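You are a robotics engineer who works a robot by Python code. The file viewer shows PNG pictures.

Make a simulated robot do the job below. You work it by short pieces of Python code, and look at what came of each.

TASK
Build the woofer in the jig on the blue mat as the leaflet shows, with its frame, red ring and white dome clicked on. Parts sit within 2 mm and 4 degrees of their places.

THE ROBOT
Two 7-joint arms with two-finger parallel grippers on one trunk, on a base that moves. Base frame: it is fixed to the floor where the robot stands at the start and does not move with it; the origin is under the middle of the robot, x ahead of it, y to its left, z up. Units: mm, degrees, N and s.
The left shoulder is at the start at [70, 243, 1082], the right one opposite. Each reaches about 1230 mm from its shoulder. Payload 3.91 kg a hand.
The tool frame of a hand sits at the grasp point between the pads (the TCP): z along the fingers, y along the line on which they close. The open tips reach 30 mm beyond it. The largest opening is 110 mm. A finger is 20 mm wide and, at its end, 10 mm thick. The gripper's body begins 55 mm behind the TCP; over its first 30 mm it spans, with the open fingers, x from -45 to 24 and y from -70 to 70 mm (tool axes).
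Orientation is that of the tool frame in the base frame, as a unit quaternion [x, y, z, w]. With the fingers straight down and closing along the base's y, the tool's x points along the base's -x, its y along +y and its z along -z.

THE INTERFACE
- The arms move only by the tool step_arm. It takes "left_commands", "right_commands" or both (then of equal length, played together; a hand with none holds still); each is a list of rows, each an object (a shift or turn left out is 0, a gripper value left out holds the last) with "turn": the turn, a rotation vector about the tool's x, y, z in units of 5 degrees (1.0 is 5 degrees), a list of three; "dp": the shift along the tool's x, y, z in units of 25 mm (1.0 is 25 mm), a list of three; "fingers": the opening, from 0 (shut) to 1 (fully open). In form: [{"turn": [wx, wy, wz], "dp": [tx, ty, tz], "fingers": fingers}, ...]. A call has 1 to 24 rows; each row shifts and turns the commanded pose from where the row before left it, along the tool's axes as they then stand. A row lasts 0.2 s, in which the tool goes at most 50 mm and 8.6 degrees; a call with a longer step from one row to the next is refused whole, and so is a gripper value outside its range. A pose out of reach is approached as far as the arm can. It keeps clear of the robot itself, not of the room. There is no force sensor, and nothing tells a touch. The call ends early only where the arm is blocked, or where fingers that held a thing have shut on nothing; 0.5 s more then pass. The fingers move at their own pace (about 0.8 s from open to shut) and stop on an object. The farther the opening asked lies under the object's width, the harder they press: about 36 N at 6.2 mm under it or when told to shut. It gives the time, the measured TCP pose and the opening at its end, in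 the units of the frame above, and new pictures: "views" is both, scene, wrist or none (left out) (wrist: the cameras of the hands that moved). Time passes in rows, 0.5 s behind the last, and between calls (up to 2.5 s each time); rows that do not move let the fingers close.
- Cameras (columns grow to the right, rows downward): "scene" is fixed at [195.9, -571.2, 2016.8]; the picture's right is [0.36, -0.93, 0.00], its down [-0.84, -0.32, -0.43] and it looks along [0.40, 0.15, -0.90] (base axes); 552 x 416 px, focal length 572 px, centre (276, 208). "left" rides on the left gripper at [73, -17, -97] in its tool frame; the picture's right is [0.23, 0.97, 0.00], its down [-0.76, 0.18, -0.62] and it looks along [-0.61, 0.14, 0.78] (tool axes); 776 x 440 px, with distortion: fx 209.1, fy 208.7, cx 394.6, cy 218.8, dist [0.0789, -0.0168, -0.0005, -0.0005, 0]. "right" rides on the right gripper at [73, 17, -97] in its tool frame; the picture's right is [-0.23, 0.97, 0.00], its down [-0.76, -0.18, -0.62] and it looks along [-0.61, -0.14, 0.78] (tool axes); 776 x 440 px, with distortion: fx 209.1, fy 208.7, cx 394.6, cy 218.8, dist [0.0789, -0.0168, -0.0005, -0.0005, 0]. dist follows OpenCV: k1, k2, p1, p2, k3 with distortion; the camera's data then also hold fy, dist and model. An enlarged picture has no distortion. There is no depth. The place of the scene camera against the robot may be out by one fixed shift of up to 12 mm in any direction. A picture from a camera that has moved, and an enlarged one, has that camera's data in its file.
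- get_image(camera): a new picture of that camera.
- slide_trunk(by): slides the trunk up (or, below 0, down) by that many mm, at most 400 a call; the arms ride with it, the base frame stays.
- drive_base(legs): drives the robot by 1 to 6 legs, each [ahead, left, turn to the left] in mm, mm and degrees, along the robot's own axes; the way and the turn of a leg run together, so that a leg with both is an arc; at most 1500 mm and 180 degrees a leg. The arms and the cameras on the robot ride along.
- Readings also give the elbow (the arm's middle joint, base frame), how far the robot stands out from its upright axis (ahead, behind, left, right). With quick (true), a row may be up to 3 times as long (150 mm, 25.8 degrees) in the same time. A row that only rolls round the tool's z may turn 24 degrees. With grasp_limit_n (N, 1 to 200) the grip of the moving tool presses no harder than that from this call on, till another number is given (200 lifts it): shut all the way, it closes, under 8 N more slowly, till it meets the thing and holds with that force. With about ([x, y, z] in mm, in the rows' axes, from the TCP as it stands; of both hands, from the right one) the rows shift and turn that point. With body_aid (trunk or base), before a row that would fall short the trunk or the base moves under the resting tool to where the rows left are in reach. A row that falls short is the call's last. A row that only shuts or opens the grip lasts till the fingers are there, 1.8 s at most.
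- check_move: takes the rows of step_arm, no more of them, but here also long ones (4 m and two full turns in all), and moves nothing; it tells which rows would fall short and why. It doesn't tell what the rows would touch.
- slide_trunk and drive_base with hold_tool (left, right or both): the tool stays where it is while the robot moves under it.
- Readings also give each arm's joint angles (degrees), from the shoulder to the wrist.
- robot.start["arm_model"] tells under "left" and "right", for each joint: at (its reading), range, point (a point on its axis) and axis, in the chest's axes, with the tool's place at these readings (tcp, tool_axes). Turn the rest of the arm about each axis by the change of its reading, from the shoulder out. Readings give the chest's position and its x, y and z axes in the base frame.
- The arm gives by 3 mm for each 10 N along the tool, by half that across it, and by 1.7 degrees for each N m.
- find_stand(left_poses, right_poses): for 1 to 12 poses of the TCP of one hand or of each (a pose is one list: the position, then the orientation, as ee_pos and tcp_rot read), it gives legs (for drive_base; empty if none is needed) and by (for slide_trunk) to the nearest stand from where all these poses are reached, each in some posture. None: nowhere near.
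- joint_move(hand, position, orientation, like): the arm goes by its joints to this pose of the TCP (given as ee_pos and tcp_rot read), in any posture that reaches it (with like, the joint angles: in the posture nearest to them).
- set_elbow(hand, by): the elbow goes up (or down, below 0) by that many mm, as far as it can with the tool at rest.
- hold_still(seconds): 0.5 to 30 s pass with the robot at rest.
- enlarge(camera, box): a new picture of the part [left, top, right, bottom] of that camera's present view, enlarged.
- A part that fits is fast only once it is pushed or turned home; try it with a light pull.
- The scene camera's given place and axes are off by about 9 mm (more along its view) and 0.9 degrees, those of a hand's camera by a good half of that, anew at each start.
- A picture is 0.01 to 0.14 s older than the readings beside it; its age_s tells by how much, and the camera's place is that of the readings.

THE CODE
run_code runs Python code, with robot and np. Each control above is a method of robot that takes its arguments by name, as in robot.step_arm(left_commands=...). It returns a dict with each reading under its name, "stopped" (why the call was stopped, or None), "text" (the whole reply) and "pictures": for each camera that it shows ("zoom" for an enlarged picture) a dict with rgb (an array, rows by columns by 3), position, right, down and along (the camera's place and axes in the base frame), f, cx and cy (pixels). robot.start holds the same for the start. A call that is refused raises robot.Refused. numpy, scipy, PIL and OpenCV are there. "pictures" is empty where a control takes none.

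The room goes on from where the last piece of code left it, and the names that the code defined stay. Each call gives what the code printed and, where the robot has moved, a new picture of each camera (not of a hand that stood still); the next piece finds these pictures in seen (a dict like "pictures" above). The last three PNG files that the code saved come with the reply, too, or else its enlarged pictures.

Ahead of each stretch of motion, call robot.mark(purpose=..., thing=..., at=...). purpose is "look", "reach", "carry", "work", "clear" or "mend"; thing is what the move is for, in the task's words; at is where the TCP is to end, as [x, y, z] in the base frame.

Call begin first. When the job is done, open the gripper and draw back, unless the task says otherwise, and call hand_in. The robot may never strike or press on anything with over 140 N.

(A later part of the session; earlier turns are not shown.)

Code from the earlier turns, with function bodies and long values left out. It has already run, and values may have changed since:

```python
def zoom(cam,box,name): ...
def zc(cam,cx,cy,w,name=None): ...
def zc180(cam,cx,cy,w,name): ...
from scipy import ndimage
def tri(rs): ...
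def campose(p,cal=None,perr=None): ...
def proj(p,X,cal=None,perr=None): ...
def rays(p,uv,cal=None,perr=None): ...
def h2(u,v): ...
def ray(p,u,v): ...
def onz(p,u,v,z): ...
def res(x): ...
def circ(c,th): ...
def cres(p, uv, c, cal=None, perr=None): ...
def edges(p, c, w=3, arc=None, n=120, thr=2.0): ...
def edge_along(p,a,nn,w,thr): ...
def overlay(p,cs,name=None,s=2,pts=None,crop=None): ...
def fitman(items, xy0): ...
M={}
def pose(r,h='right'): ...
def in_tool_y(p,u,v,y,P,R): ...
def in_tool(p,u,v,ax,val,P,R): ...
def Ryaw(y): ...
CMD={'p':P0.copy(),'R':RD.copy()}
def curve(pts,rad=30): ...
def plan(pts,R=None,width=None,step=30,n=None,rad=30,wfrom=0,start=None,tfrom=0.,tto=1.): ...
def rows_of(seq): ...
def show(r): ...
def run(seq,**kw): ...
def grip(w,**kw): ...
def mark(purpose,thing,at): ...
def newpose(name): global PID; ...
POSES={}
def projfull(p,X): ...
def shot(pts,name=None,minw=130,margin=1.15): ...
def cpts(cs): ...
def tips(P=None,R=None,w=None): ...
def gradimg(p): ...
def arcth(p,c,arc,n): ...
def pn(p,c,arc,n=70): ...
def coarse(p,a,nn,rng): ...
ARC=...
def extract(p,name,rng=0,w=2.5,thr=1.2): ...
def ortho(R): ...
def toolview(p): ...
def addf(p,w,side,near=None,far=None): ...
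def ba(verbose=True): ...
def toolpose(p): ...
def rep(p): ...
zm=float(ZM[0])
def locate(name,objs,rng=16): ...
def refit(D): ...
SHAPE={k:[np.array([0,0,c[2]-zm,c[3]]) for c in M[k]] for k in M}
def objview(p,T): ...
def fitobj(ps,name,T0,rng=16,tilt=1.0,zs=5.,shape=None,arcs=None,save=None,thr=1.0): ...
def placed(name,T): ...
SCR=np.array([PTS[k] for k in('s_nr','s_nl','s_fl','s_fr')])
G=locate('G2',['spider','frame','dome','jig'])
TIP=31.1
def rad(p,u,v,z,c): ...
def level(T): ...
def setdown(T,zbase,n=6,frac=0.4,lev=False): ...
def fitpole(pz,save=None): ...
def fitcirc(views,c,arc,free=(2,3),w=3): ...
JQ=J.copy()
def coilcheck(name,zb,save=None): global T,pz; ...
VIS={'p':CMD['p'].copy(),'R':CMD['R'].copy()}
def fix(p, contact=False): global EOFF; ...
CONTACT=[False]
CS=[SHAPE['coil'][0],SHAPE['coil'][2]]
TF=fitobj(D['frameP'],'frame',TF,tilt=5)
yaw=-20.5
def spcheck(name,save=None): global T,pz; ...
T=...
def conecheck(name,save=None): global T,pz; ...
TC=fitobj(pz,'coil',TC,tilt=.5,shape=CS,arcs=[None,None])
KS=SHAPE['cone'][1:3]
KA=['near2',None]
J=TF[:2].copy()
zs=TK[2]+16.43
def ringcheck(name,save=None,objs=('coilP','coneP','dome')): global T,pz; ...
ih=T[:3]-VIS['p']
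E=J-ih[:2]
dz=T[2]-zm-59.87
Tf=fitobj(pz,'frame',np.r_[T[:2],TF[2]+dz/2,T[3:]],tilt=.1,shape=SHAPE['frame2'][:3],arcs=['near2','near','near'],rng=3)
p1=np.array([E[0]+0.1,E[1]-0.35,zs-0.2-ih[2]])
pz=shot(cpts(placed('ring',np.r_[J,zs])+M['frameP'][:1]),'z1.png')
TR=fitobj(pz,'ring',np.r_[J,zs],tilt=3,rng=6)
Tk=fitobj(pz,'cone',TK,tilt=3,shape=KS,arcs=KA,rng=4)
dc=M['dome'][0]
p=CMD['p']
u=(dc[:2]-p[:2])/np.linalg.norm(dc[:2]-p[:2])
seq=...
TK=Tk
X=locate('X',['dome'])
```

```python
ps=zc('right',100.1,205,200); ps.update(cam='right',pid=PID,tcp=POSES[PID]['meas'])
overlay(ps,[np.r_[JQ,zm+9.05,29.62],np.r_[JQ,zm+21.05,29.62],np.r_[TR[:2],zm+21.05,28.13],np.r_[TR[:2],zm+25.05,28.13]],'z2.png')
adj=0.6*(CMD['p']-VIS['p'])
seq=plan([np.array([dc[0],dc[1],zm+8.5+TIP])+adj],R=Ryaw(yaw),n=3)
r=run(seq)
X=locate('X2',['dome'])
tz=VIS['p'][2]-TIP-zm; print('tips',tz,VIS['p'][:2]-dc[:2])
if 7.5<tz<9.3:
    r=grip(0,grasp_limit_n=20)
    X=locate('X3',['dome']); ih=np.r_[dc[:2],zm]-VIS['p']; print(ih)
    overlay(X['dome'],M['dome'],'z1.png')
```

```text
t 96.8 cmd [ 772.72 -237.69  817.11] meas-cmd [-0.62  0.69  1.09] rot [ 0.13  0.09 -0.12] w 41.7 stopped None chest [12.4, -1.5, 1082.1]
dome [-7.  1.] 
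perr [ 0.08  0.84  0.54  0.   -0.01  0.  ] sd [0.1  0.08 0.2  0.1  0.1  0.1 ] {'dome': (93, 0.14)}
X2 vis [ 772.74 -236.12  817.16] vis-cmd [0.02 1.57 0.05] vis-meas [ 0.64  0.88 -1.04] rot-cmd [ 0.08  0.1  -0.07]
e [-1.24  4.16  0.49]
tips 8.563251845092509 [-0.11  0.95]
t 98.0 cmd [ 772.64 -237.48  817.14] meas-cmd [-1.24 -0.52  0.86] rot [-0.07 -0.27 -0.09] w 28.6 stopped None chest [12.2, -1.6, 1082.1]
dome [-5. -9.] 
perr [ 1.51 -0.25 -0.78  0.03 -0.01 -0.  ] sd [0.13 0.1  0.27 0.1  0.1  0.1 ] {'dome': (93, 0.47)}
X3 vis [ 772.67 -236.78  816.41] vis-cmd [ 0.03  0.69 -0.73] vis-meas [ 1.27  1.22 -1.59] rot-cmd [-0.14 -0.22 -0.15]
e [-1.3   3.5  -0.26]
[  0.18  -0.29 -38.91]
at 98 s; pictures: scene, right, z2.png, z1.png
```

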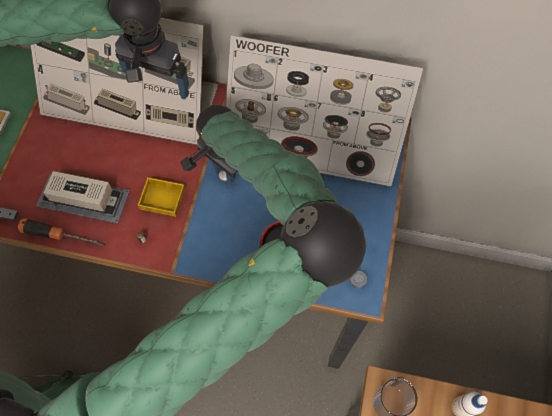

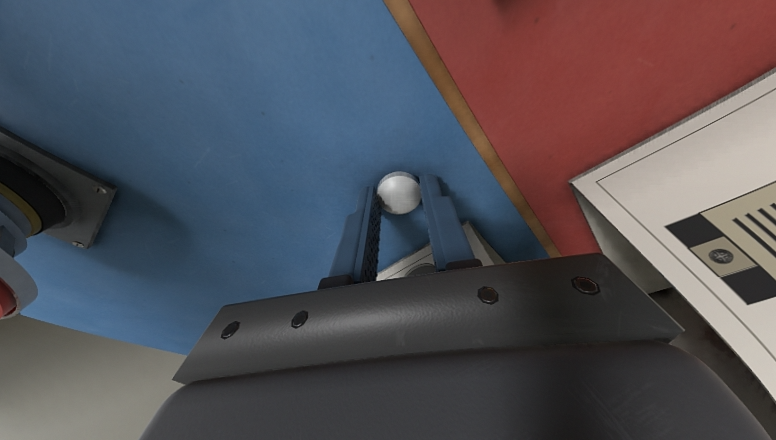

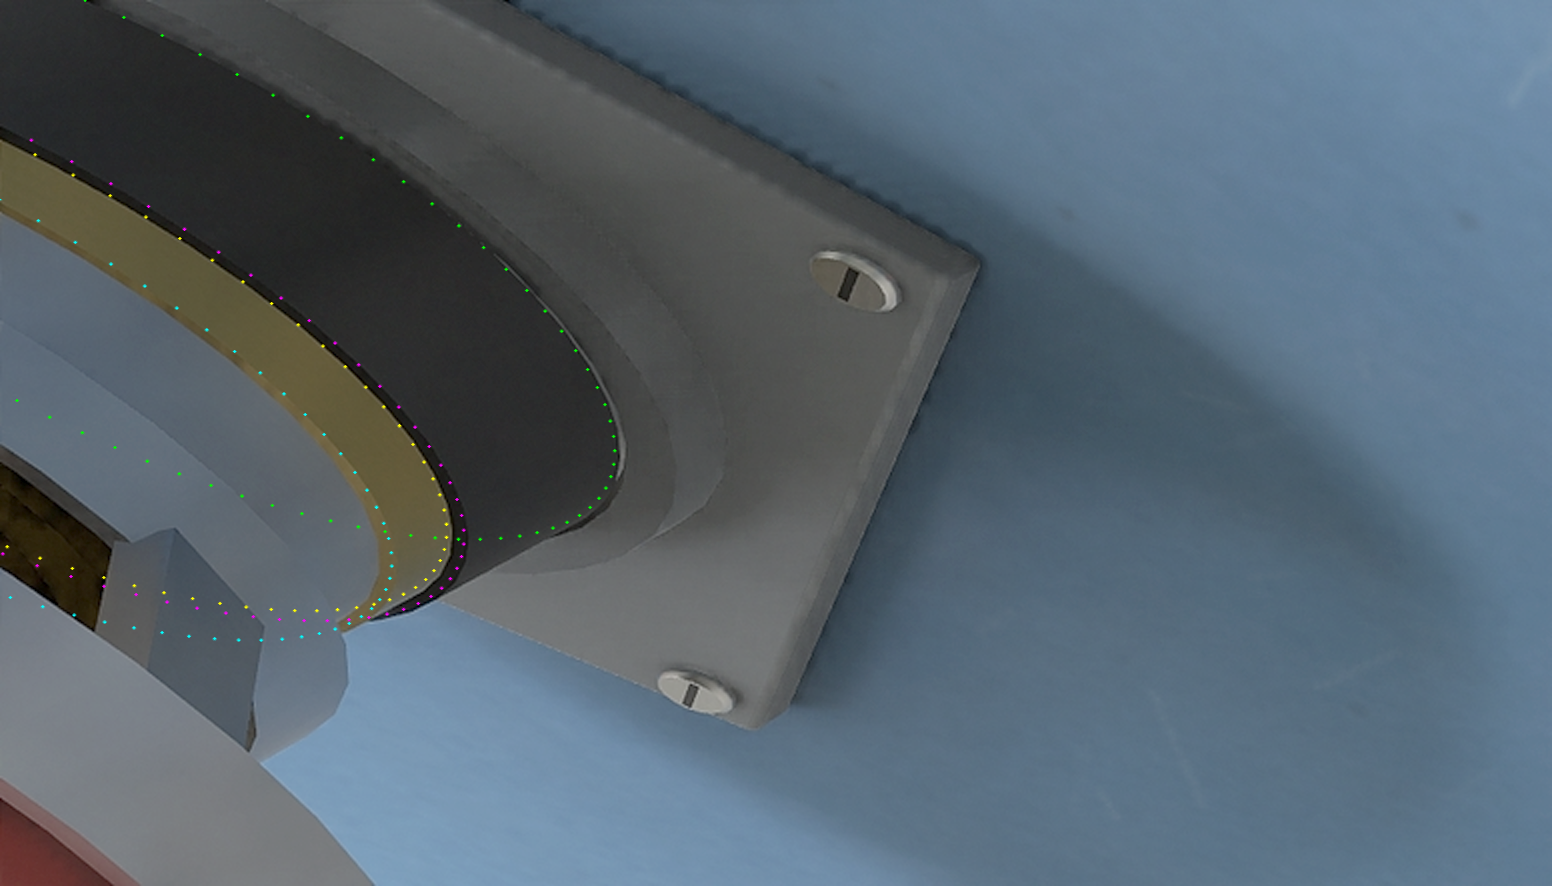

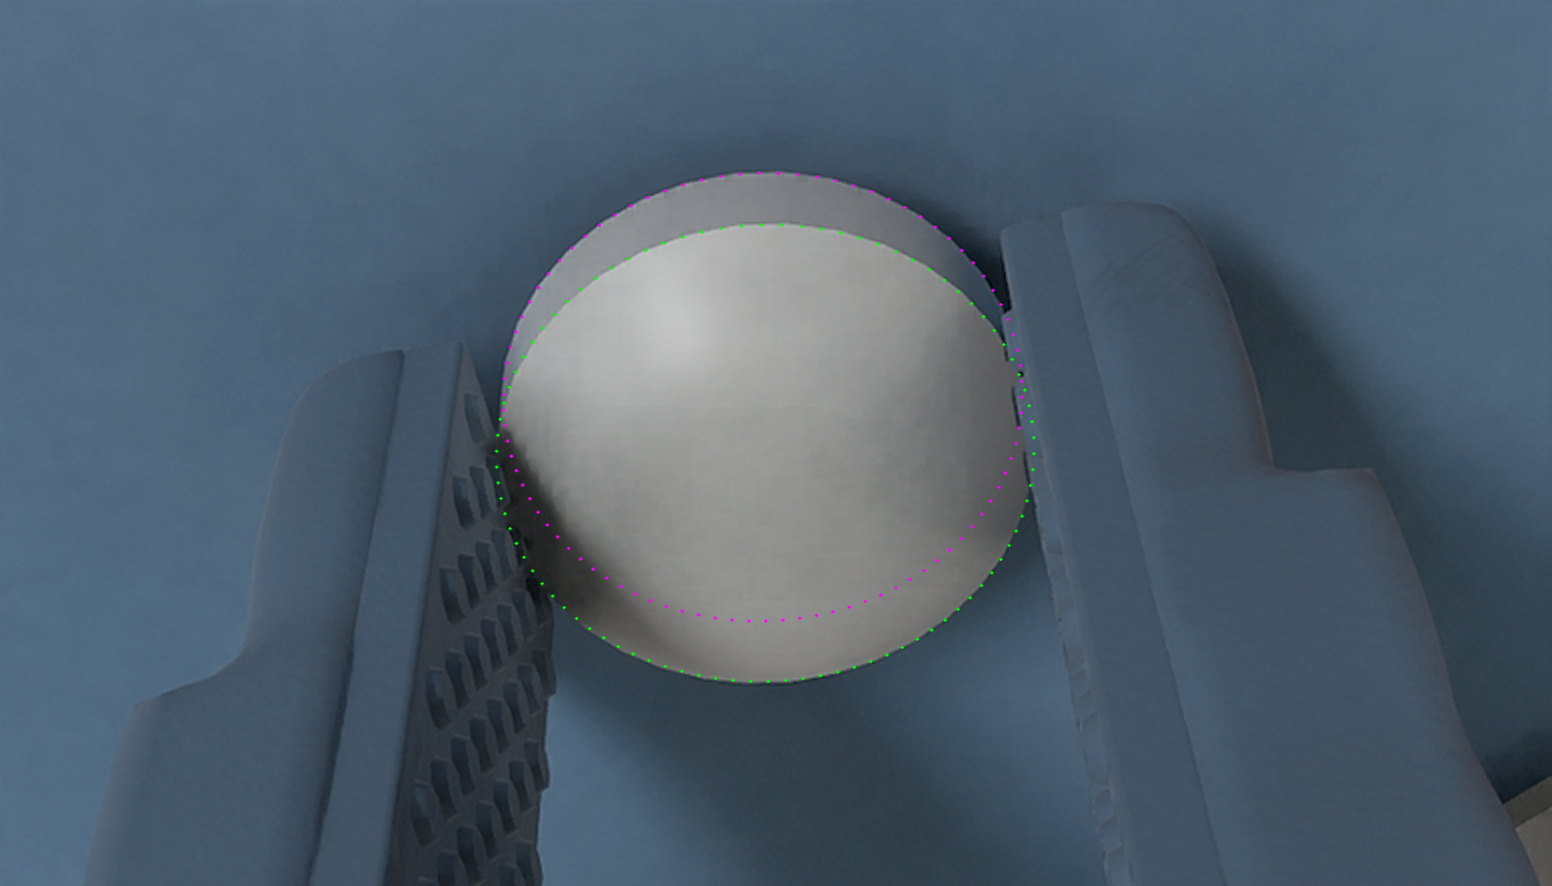

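```python
del M['dome']
J=TC[:2].copy(); E=J-ih[:2]; p=CMD['p']; u=(E-p[:2])/np.linalg.norm(E-p[:2]); zc0=TC[2]+31.07; zsd=zc0-5.95
mark('carry','white dome',[E[0],E[1],zsd+2.5-ih[2]])
seq=plan([[p[0],p[1],p[2]+28],np.r_[p[:2]+u*115,p[2]+86],[E[0],E[1],p[2]+86],[E[0],E[1],zc0+7-ih[2]]],R=Ryaw(yaw),step=20,rad=22)
r=run(seq+seq[-1:])
def domecheck(name,save=None,T0=None):
    global T,pz
    D=locate(name,['ringP','coneP'],rng=8)
    T0=VIS['p']+ih if T0 is None else T0
    pz=shot(cpts(placed('dome',T0)+M['coilP']))
    T=fitobj(pz,'dome',T0,tilt=3,rng=12,save=save); print('in hand',T[:3]-VIS['p'],'over seat',T[2]-zsd,'tips z',VIS['p'][2]-TIP-zm)
    return D
D=domecheck('Y','z1.png')
```

```text
t 101.7 cmd [ 633.92 -440.98  871.54] meas-cmd [-1.02 -1.32  0.96] rot [-0.02 -0.11 -0.12] w 28.6 stopped None chest [10.5, -4.5, 1081.1]
ringP [0. 0.] coneP [ 0. -1.] 
perr [ 0.35 -0.28 -0.87  0.01  0.01 -0.  ] sd [0.07 0.07 0.11 0.09 0.09 0.1 ] {'ringP': (123, 0.17), 'coneP': (96, 0.21)}
Y vis [ 632.84 -442.59  870.94] vis-cmd [-1.08 -1.61 -0.61] vis-meas [-0.06 -0.29 -1.56] rot-cmd [-0.03 -0.05 -0.03]
e [-2.44  0.93 -0.44]
dome xy-J [-1.25 -1.68] base z 54.62 tilt [-0.81  0.47] sd [0.17 0.11 0.25 0.34 0.33] [(119, 0.01, 0.15), (40, 0.02, 0.13)]
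in hand [  0.    -0.35 -38.82] over seat 12.439306661731393 tips z 62.33945070140487
at 102 s; pictures: scene, right, z1.png
```

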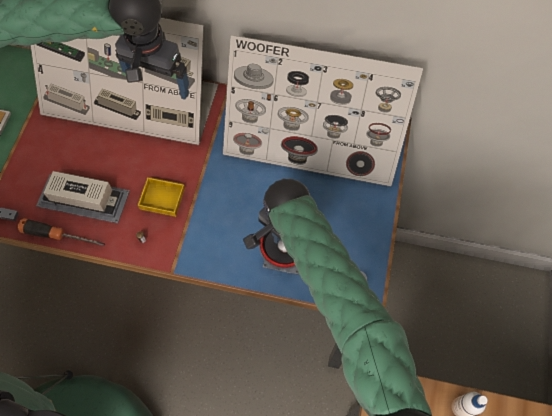

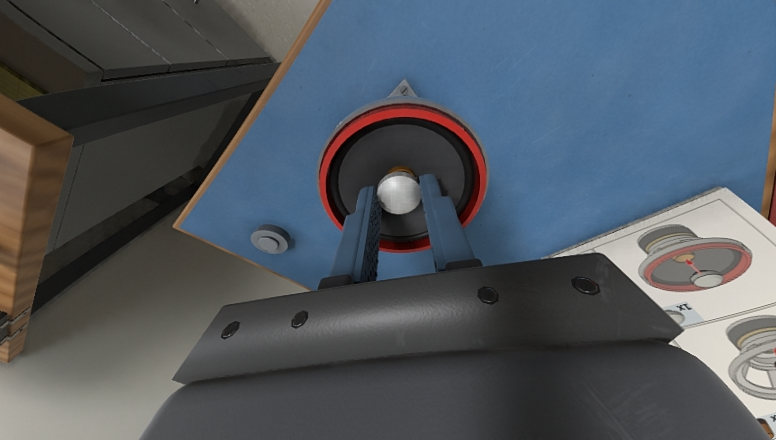

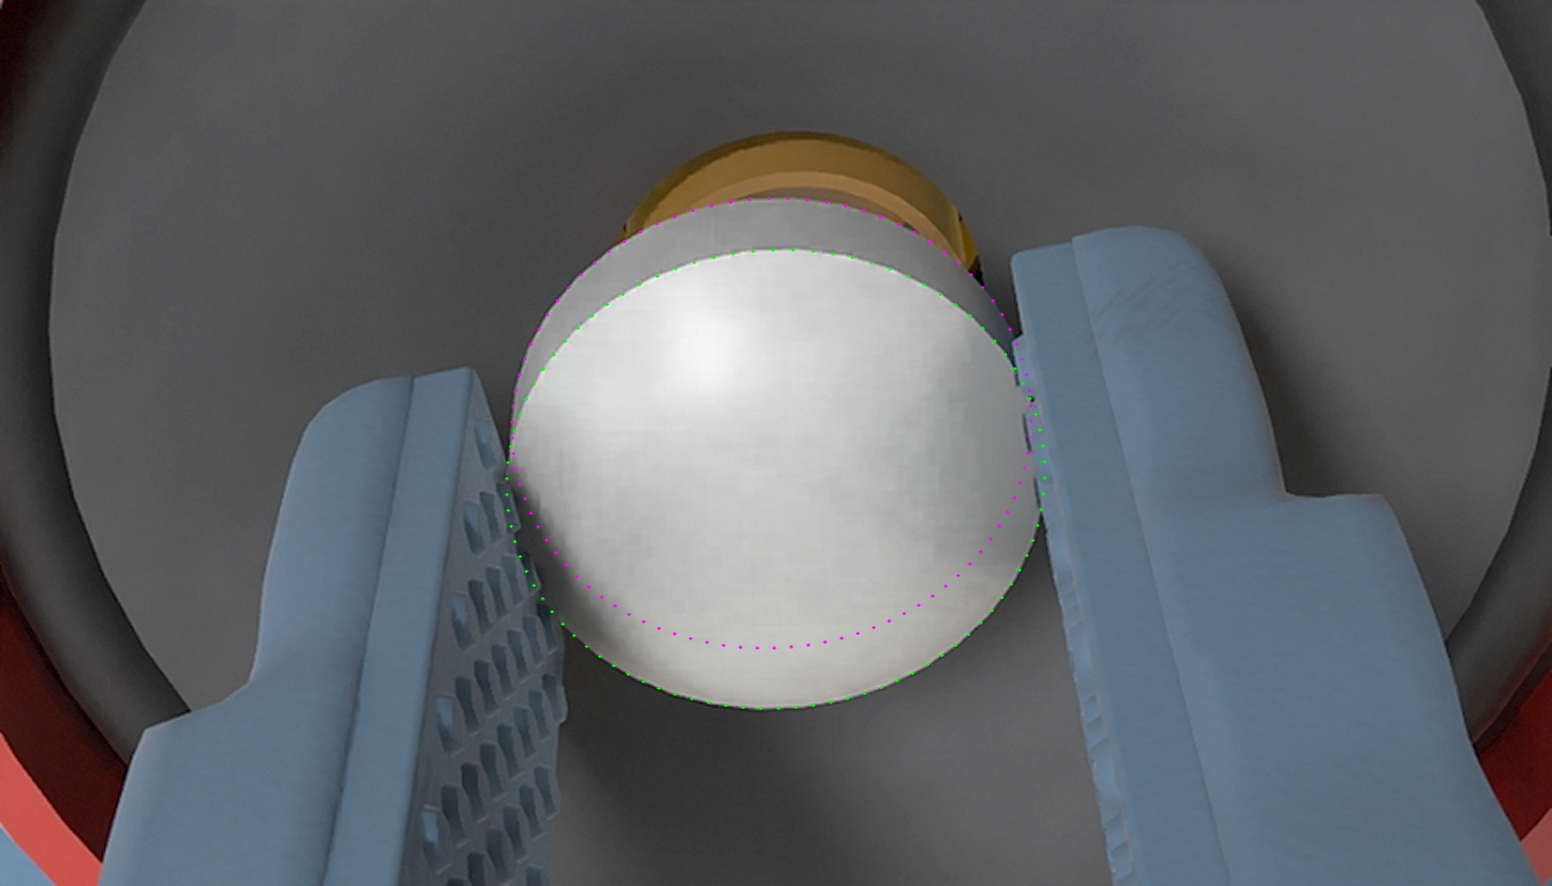

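```python
Tc=fitobj(pz,'coil',TC,tilt=.01,zs=.01,shape=CS[:1],arcs=['near'],rng=0)
ih=T[:3]-VIS['p']; E=J-ih[:2]
seq=plan([[E[0],E[1],zc0+3.5-ih[2]],[E[0],E[1],zc0+1.4-ih[2]]],R=Ryaw(yaw),n=3,rad=1)
r=run(seq); D=domecheck('Y2','z1.png')
if np.linalg.norm(T[:2]-J)<0.8:
    seq=plan([[E[0],E[1],zm+52.7+TIP]],R=Ryaw(yaw),n=3)
    r=run(seq); CONTACT[0]=True; D=domecheck('Y3','z1.png')
```

```text
coil xy-J [ 0.03 -0.11] base z 17.06 tilt [-0.02 -0.06] sd [0.06 0.07 0.01 0.01 0.01] [(36, -0.02, 0.08)]
t 102.6 cmd [ 634.09 -440.91  865.85] meas-cmd [ 0.11 -0.69  1.05] rot [-0.02 -0.11 -0.12] w 28.6 stopped None chest [10.6, -4.3, 1081.1]
ringP [ 7. -2.] coneP [ 7. -3.] 
perr [-0.73 -1.21  1.07 -0.01  0.01 -0.  ] sd [0.07 0.07 0.1  0.09 0.09 0.1 ] {'ringP': (125, 0.15), 'coneP': (94, 0.3)}
Y2 vis [ 634.08 -441.42  866.  ] vis-cmd [-0.01 -0.51  0.15] vis-meas [-0.12  0.18 -0.9 ] rot-cmd [-0.03  0.   -0.15]
e [-1.83  1.01  0.25]
dome xy-J [-0.08 -0.53] base z 49.73 tilt [-0.88  0.54] sd [0.17 0.11 0.25 0.34 0.33] [(119, 0.03, 0.14), (40, -0.03, 0.12)]
in hand [ -0.07  -0.38 -38.77] over seat 7.546900010742775 tips z 57.40290448684027
t 103.5 cmd [ 634.09 -440.91  861.3 ] meas-cmd [-1.09  0.11  1.1 ] rot [-0.02 -0.11 -0.12] w 28.6 stopped None chest [10.6, -4.3, 1081.1]
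ringP [ 3. -2.] coneP [ 4. -4.] 
perr [-0.03 -0.83  0.03 -0.01 -0.02 -0.  ] sd [0.07 0.06 0.1  0.09 0.09 0.1 ] {'ringP': (124, 0.18), 'coneP': (89, 0.4)}
Y3 vis [ 633.68 -441.57  861.34] vis-cmd [-0.41 -0.66  0.05] vis-meas [ 0.68 -0.77 -1.06] rot-cmd [-0.03  0.07 -0.18]
e [-1.98  0.88  0.42]
dome xy-J [-0.49 -0.69] base z 45.01 tilt [-0.85  0.55] sd [0.17 0.11 0.25 0.34 0.33] [(119, 0.02, 0.16), (40, -0.03, 0.1)]
in hand [ -0.08  -0.39 -38.84] over seat 2.8288653928109397 tips z 52.74658485832356
at 104 s; pictures: scene, right, z1.png
```

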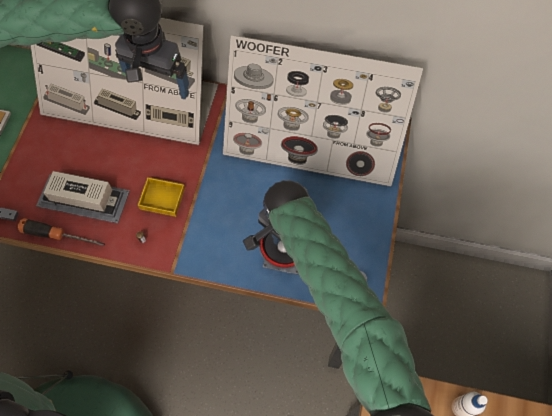

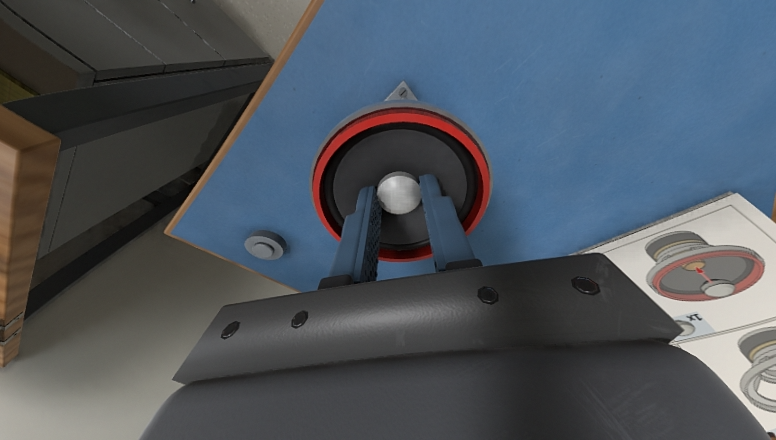

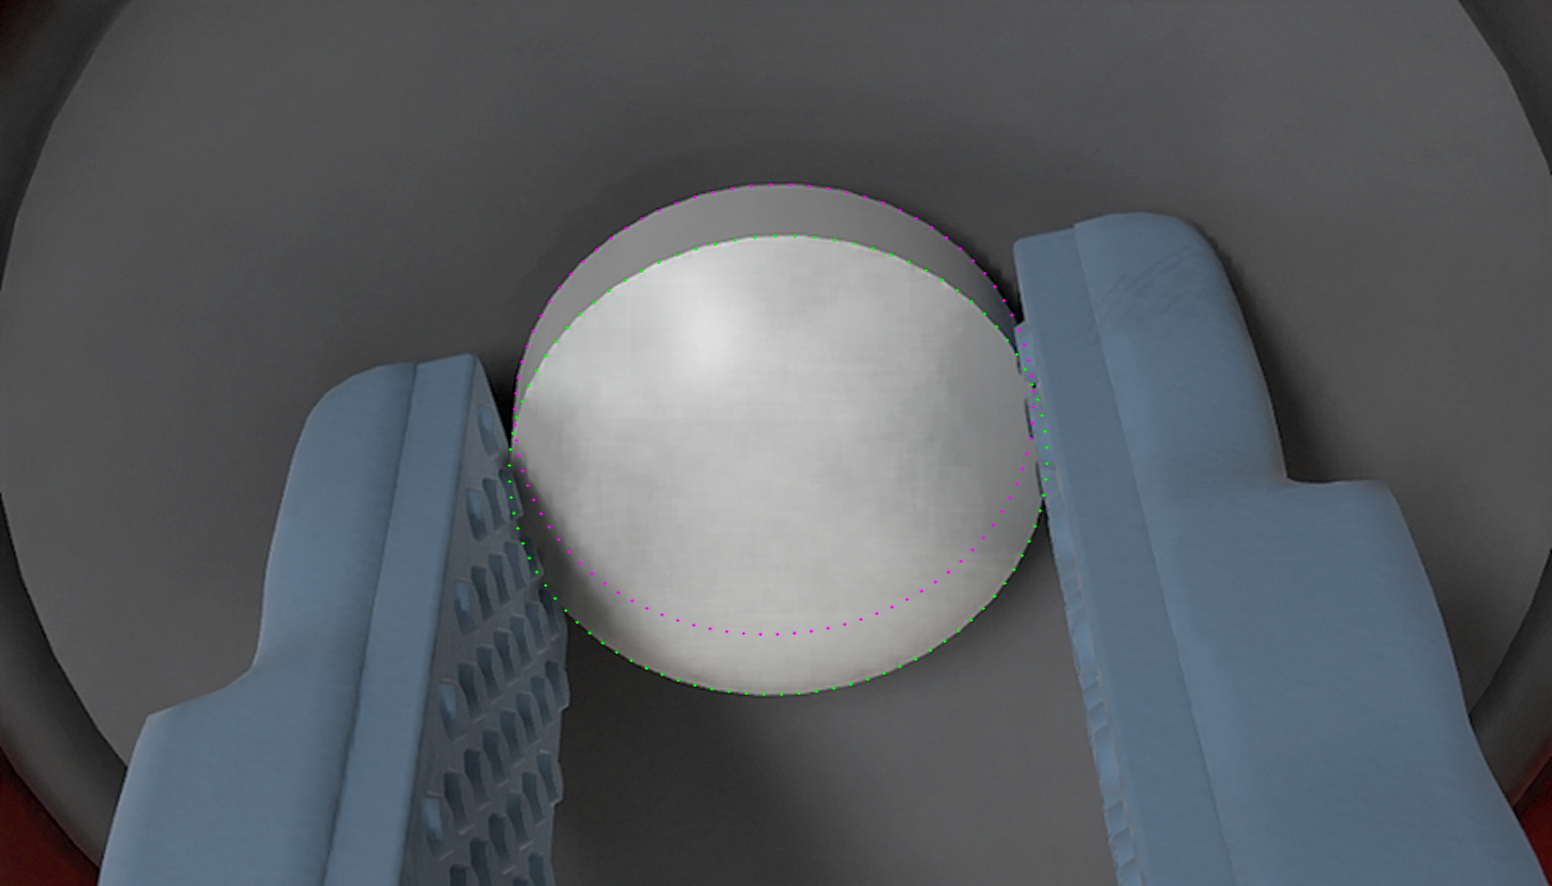

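```python
p1=CMD['p']+[0.25,0.45,0.2]
mark('clear','white dome',p1)
r=run([(p1,CMD['R'],None),(p1,CMD['R'],33)]); CONTACT[0]=False
D=domecheck('Y4','z1.png',T0=np.r_[J,zsd+1.3])
```

```text
t 104.8 cmd [ 634.34 -440.46  861.5 ] meas-cmd [-1.04  1.26  2.3 ] rot [ 0.11 -0.02  0.58] w 34.2 stopped None chest [10.3, -4.1, 1081.1]
ringP [ 6. -1.] coneP [ 8. -5.] 
perr [-0.54 -1.21  0.12  0.01  0.03  0.  ] sd [0.06 0.07 0.12 0.09 0.09 0.1 ] {'ringP': (125, 0.18), 'coneP': (91, 1.59)}
Y4 vis [ 633.97 -440.73  862.  ] vis-cmd [-0.37 -0.26  0.51] vis-meas [ 0.67 -1.53 -1.8 ] rot-cmd [ 0.02 -0.05  0.53]
e [-1.94  1.28  0.87]
dome xy-J [-0.03 -0.08] base z 43.38 tilt [-0.04  0.09] sd [0.15 0.1  0.21 0.33 0.31] [(120, 0.03, 0.11), (40, -0.02, 0.11)]
in hand [  0.09  -0.62 -41.12] over seat 1.2013495831839691 tips z 53.406351462768384
at 105 s; pictures: scene, right, z1.png
```

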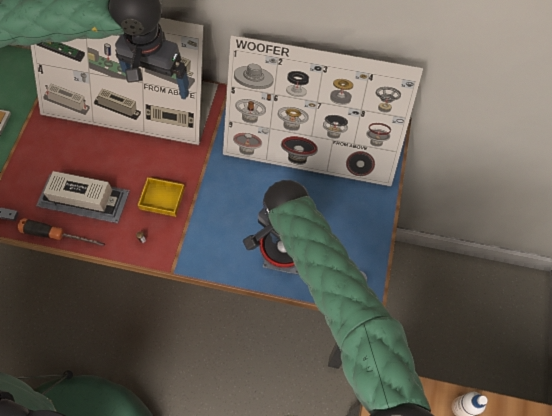

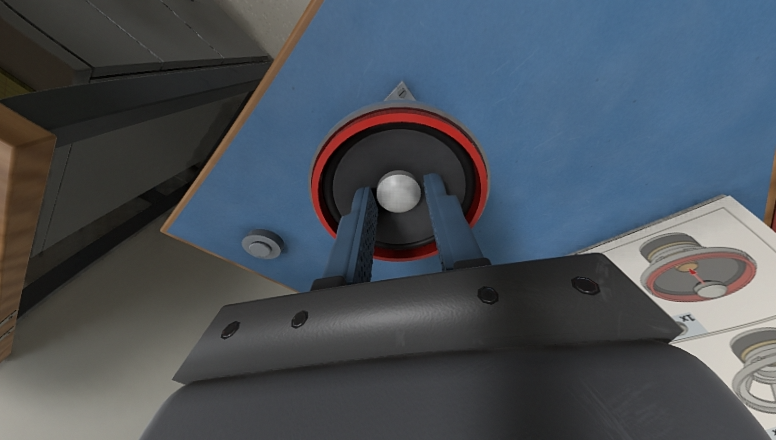

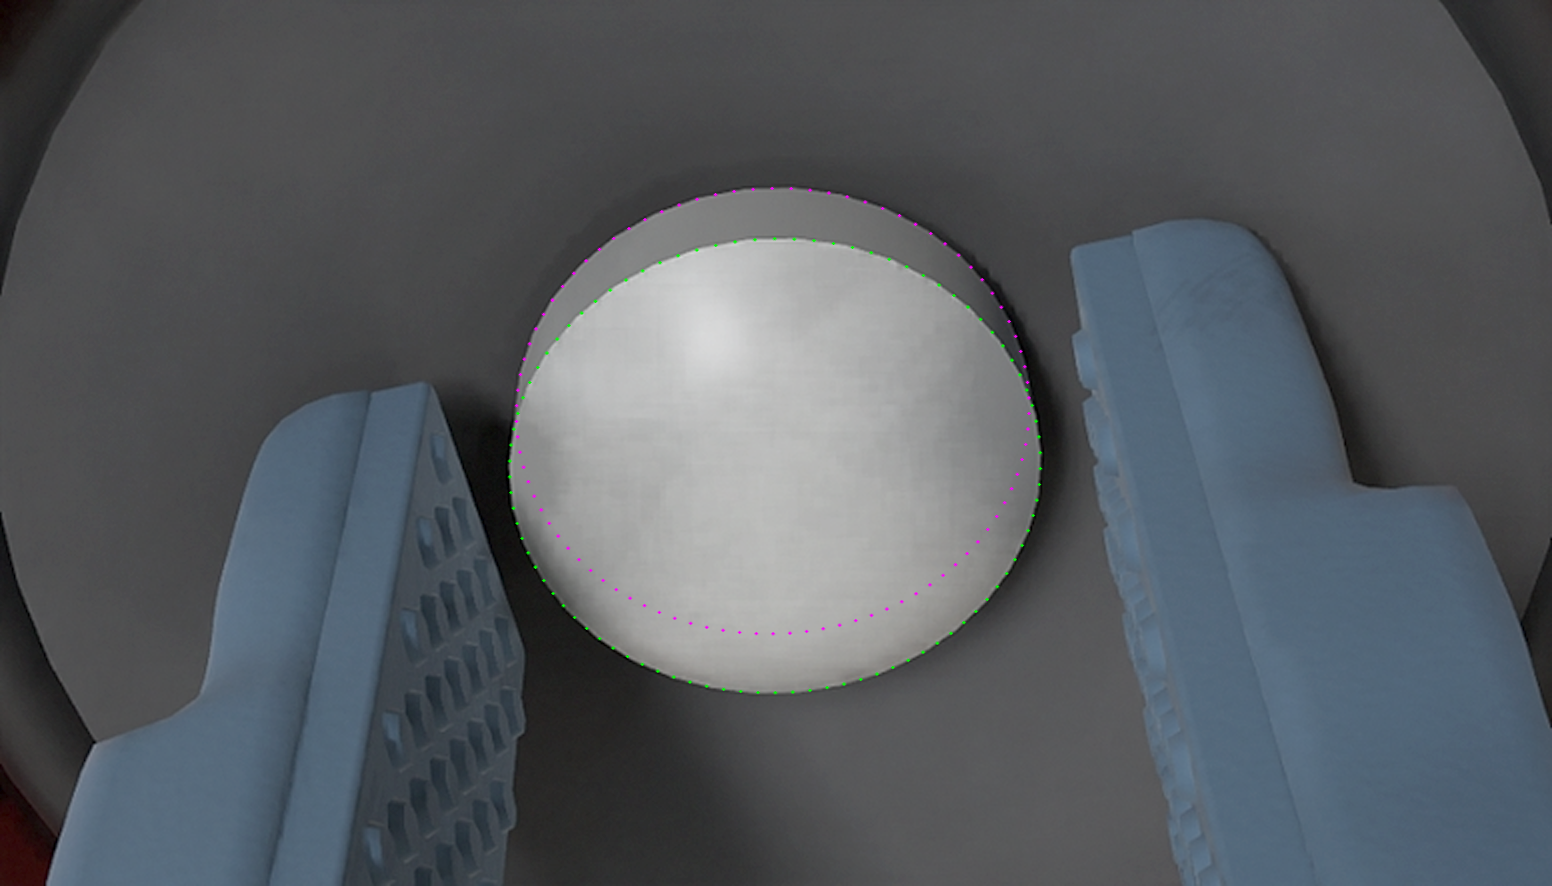

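```python
pd=G['dome']; g=pd['rgb'].astype(float); m=(g[...,0]>0.8*g[...,2])&(g.sum(2)>200)
lab,n=ndimage.label(m); c0=proj(pd,dc[:3])[0].round().astype(int); ys,xs=np.nonzero(lab==lab[c0[1],c0[0]])
o,d=rays(pd,np.c_[xs,ys]); far=d[:,2]>np.percentile(d[:,2],97)
for h_ in(3,4,4.5,5,6):
    Rr=(15.09**2+h_**2)/(2*h_); cen=np.r_[dc[:2],dc[2]+h_-Rr]; print(h_,(np.linalg.norm(np.cross(cen-o,d[far]),axis=1).max()-Rr).round(2),end='; ')
print()
TD=T.copy(); p=CMD['p']; ctr=TD[:2]-[0.3,-0.1]
mark('work','white dome',[ctr[0],ctr[1],zsd+16.5+TIP])
seq=plan([[ctr[0],ctr[1],zm+66+TIP]],R=Ryaw(yaw),n=3,width=0,wfrom=2)
r=run(seq+[seq[-1]]*2)
newpose('Y5'); D=locate('Y5',['ringP'],rng=8)
Tk=fitobj(D['ringP'],'cone',TK,tilt=.5,shape=KS[1:],arcs=[None],rng=4)
pz=shot(cpts(placed('dome',TD))); T=fitobj(pz,'dome',TD,tilt=.5,rng=0,save='z1.png'); print(T[2]-zsd)
```

```text
3 1.74; 4 1.55; 4.5 1.33; 5 1.07; 6 0.53; 
t 106.3 cmd [ 633.76 -441.25  874.6 ] meas-cmd [-0.26 -0.55 -0.6 ] rot [-0.11  0.02  0.11] w 10.6 stopped None chest [10.6, -4.4, 1081.1]
ringP [ 3. -2.] 
perr [-0.23 -0.58  0.65  0.    0.02 -0.  ] sd [0.08 0.08 0.13 0.09 0.09 0.1 ] {'ringP': (121, 0.18)}
Y5 vis [ 633.96 -442.81  874.64] vis-cmd [ 0.2  -1.56  0.04] vis-meas [ 0.46 -1.01  0.64] rot-cmd [-0.04 -0.12  0.06]
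e [-1.42  0.09  0.66]
cone xy-J [-0.12  0.24] base z 43.4 tilt [-0.02 -0.46] sd [0.14 0.1  0.22 0.29 0.29] [(107, 0.0, 0.18)]
dome xy-J [-0.03  0.06] base z 43.27 tilt [-0.03  0.08] sd [0.16 0.1  0.28 0.34 0.33] [(98, 0.02, 0.14), (40, -0.01, 0.12)]
1.0875139758960586
at 106 s; pictures: scene, right, z1.png
```

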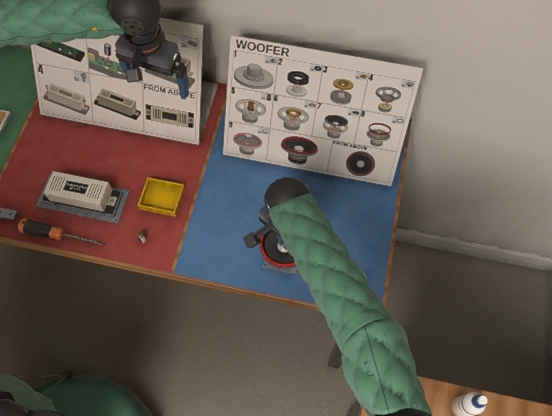

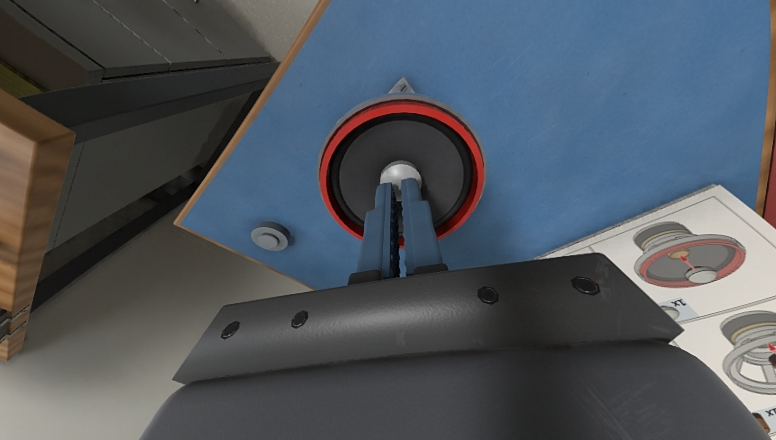

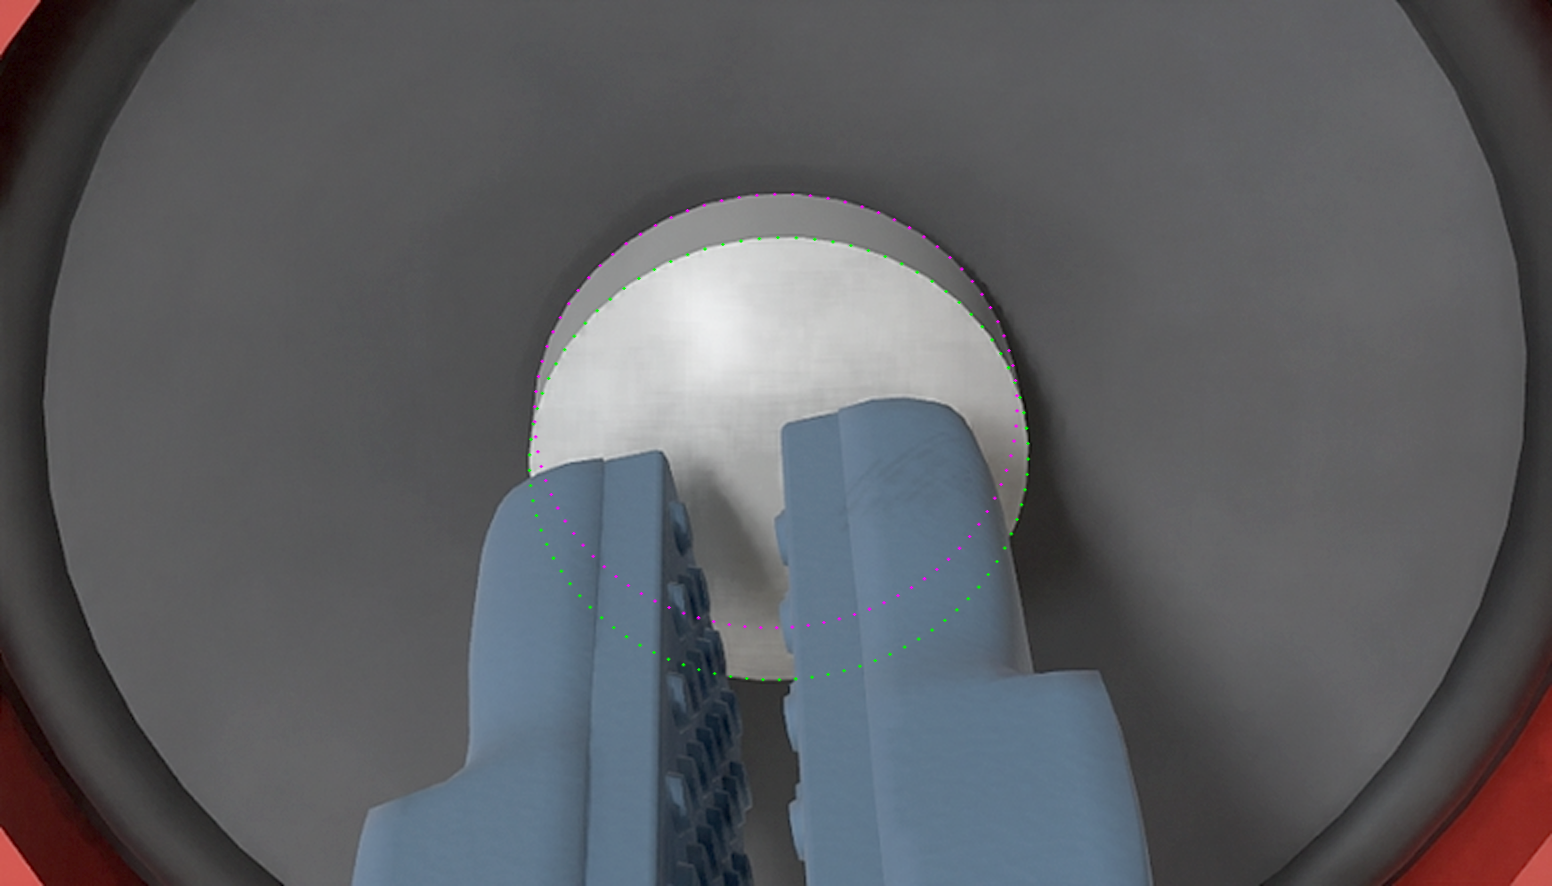

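```python
adj=0.5*(CMD['p']-VIS['p']); adj[2]=0
seq=plan([np.array([ctr[0],ctr[1],zm+64+TIP])+adj,np.array([ctr[0],ctr[1],zm+54.5+TIP])+adj],R=Ryaw(yaw),n=6,rad=1)
r=run(seq); CONTACT[0]=True
D=locate('Y6',['ringP'],rng=8); print('tips',VIS['p'][2]-TIP-zm)
pz=shot(cpts(placed('dome',TD))); T=fitobj(pz,'dome',np.r_[TD[:2],zsd+.5],tilt=.5,rng=8,arcs=['near2','near'],save='z1.png'); print(T[2]-zsd)
```

```text
t 108.0 cmd [ 633.77 -440.7   863.1 ] meas-cmd [-0.57  0.5   6.8 ] rot [-0.13 -0.09  0.11] w 0.2 stopped None chest [8.8, -2.3, 1082.4]
ringP [ 0. -2.] 
perr [ 0.42 -0.28  0.14  0.01  0.02  0.  ] sd [0.07 0.08 0.12 0.09 0.09 0.1 ] {'ringP': (124, 0.13)}
Y6 vis [ 633.31 -440.92  868.26] vis-cmd [-0.46 -0.21  5.16] vis-meas [ 0.11 -0.72 -1.64] rot-cmd [-0.04 -0.15  0.14]
e [-1.87  0.96  5.7 ]
tips 59.66288413395273
dome xy-J [-0.01 -0.17] base z 41.97 tilt [-0.11  0.08] sd [0.18 0.13 0.42 0.39 0.37] [(60, 0.01, 0.14), (40, 0.0, 0.14)]
-0.2097703819591743
at 108 s; pictures: scene, right, z1.png
```

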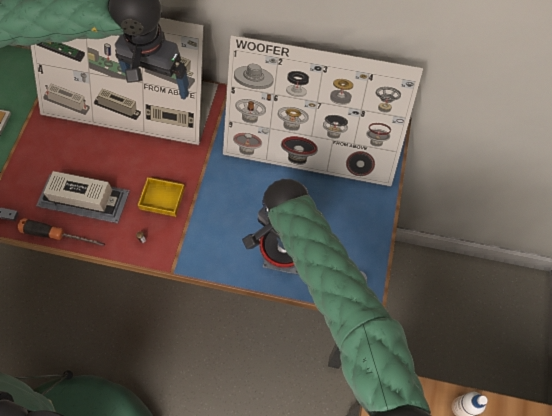

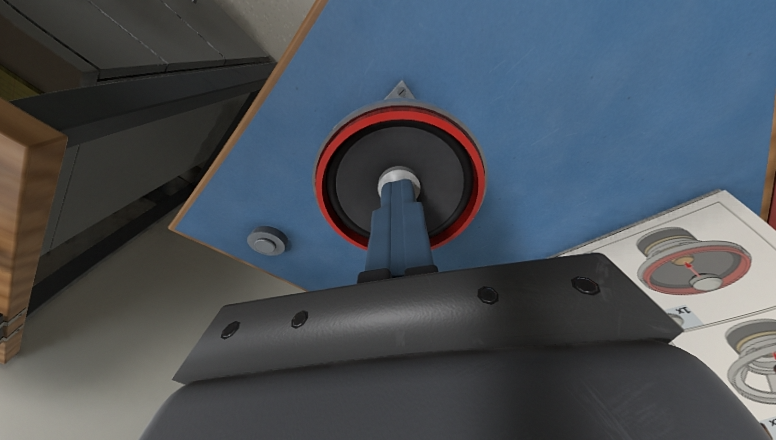

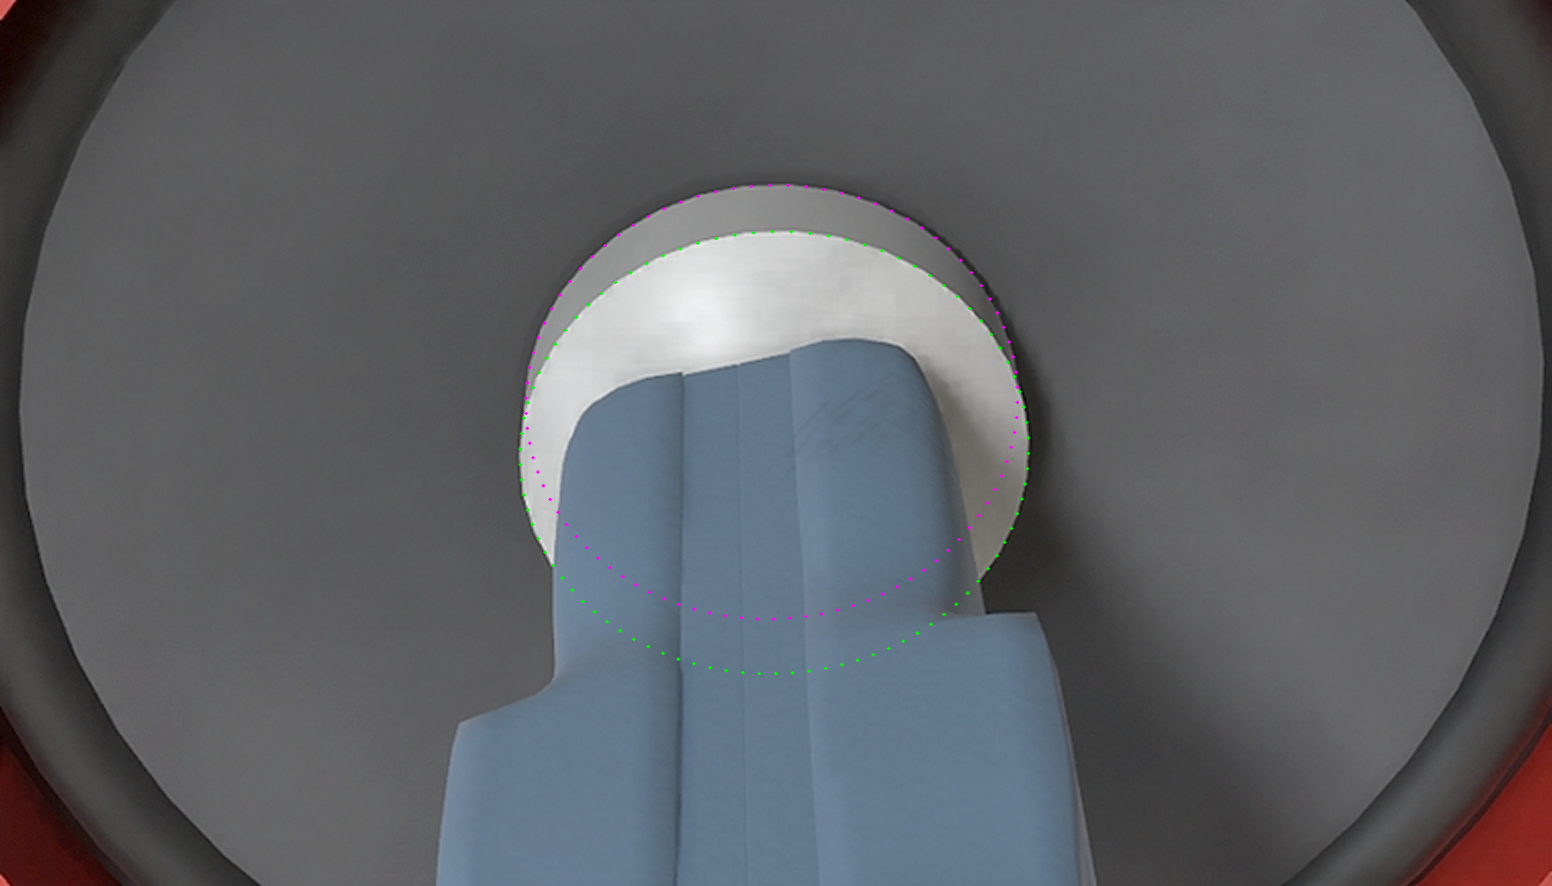

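```python
p=CMD['p']; end=np.array([p[0],p[1],zm+92+TIP])
mark('clear','woofer',end)
r=run(plan([end],R=Ryaw(yaw),n=5,width=110,wfrom=2),grasp_limit_n=200); CONTACT[0]=False
D=locate('Z',['ringP'],rng=8)
pz=shot(cpts(placed('dome',TD))); TD2=fitobj(pz,'dome',np.r_[TD[:2],zsd+.6],tilt=3,rng=8,save='z2.png'); print('dome over seat',TD2[2]-zsd)
pw=shot(np.vstack([cpts(M['frameP']),SCR[1:2]]),'z1.png',margin=1.25)
Tk=fitobj(pw,'cone',TK,tilt=3,shape=KS[1:],arcs=[None],rng=4)
Tf=fitobj(pw,'frame',np.r_[TR[:2],TF[2]],tilt=1,shape=SHAPE['frame2'][:3],arcs=['near2','near','near'],rng=3)
print((proj(pw,SCR[1:2])+.5)*2-.5)
for n,t in(('dome',TD2),('cone',Tk),('frame',Tf),('ring',TR)): print(n,'vs pole',t[:2]-JQ)
```

```text
t 109.5 cmd [ 633.77 -440.7   900.6 ] meas-cmd [-0.17  0.2   0.6 ] rot [0.02 0.11 0.11] w 109.8 stopped None chest [10.5, -2.9, 1081.4]
ringP [ 5. -1.] 
perr [-0.54 -1.24  0.01  0.    0.01 -0.  ] sd [0.11 0.12 0.14 0.09 0.09 0.1 ] {'ringP': (140, 0.11)}
Z vis [ 633.57 -441.    900.36] vis-cmd [-0.19 -0.3  -0.24] vis-meas [-0.03 -0.5  -0.84] rot-cmd [-0.09  0.12  0.  ]
e [-1.6   0.88  0.29]
dome xy-J [-0.14 -0.39] base z 42.19 tilt [-0.03  0.19] sd [0.17 0.13 0.3  0.49 0.44] [(120, 0.01, 0.09), (40, -0.0, 0.1)]
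dome over seat 0.006700874072748775
cone xy-J [-0.2   0.21] base z 43.47 tilt [-0.21 -0.41] sd [0.19 0.13 0.32 0.42 0.42] [(120, -0.01, 0.1)]
frame xy-J [ 0.2  -0.15] base z 25.2 tilt [-0.    0.16] sd [0.34 0.28 0.33 0.44 0.49] [(60, -0.01, 0.11), (40, -0.15, 0.38), (40, 0.14, 0.17)]
[[788.57  82.96]]
dome vs pole [-0.06 -0.22]
cone vs pole [-0.11  0.38]
frame vs pole [0.29 0.02]
ring vs pole [0.39 0.04]
at 109 s; pictures: scene, right, z2.png, z1.png
```

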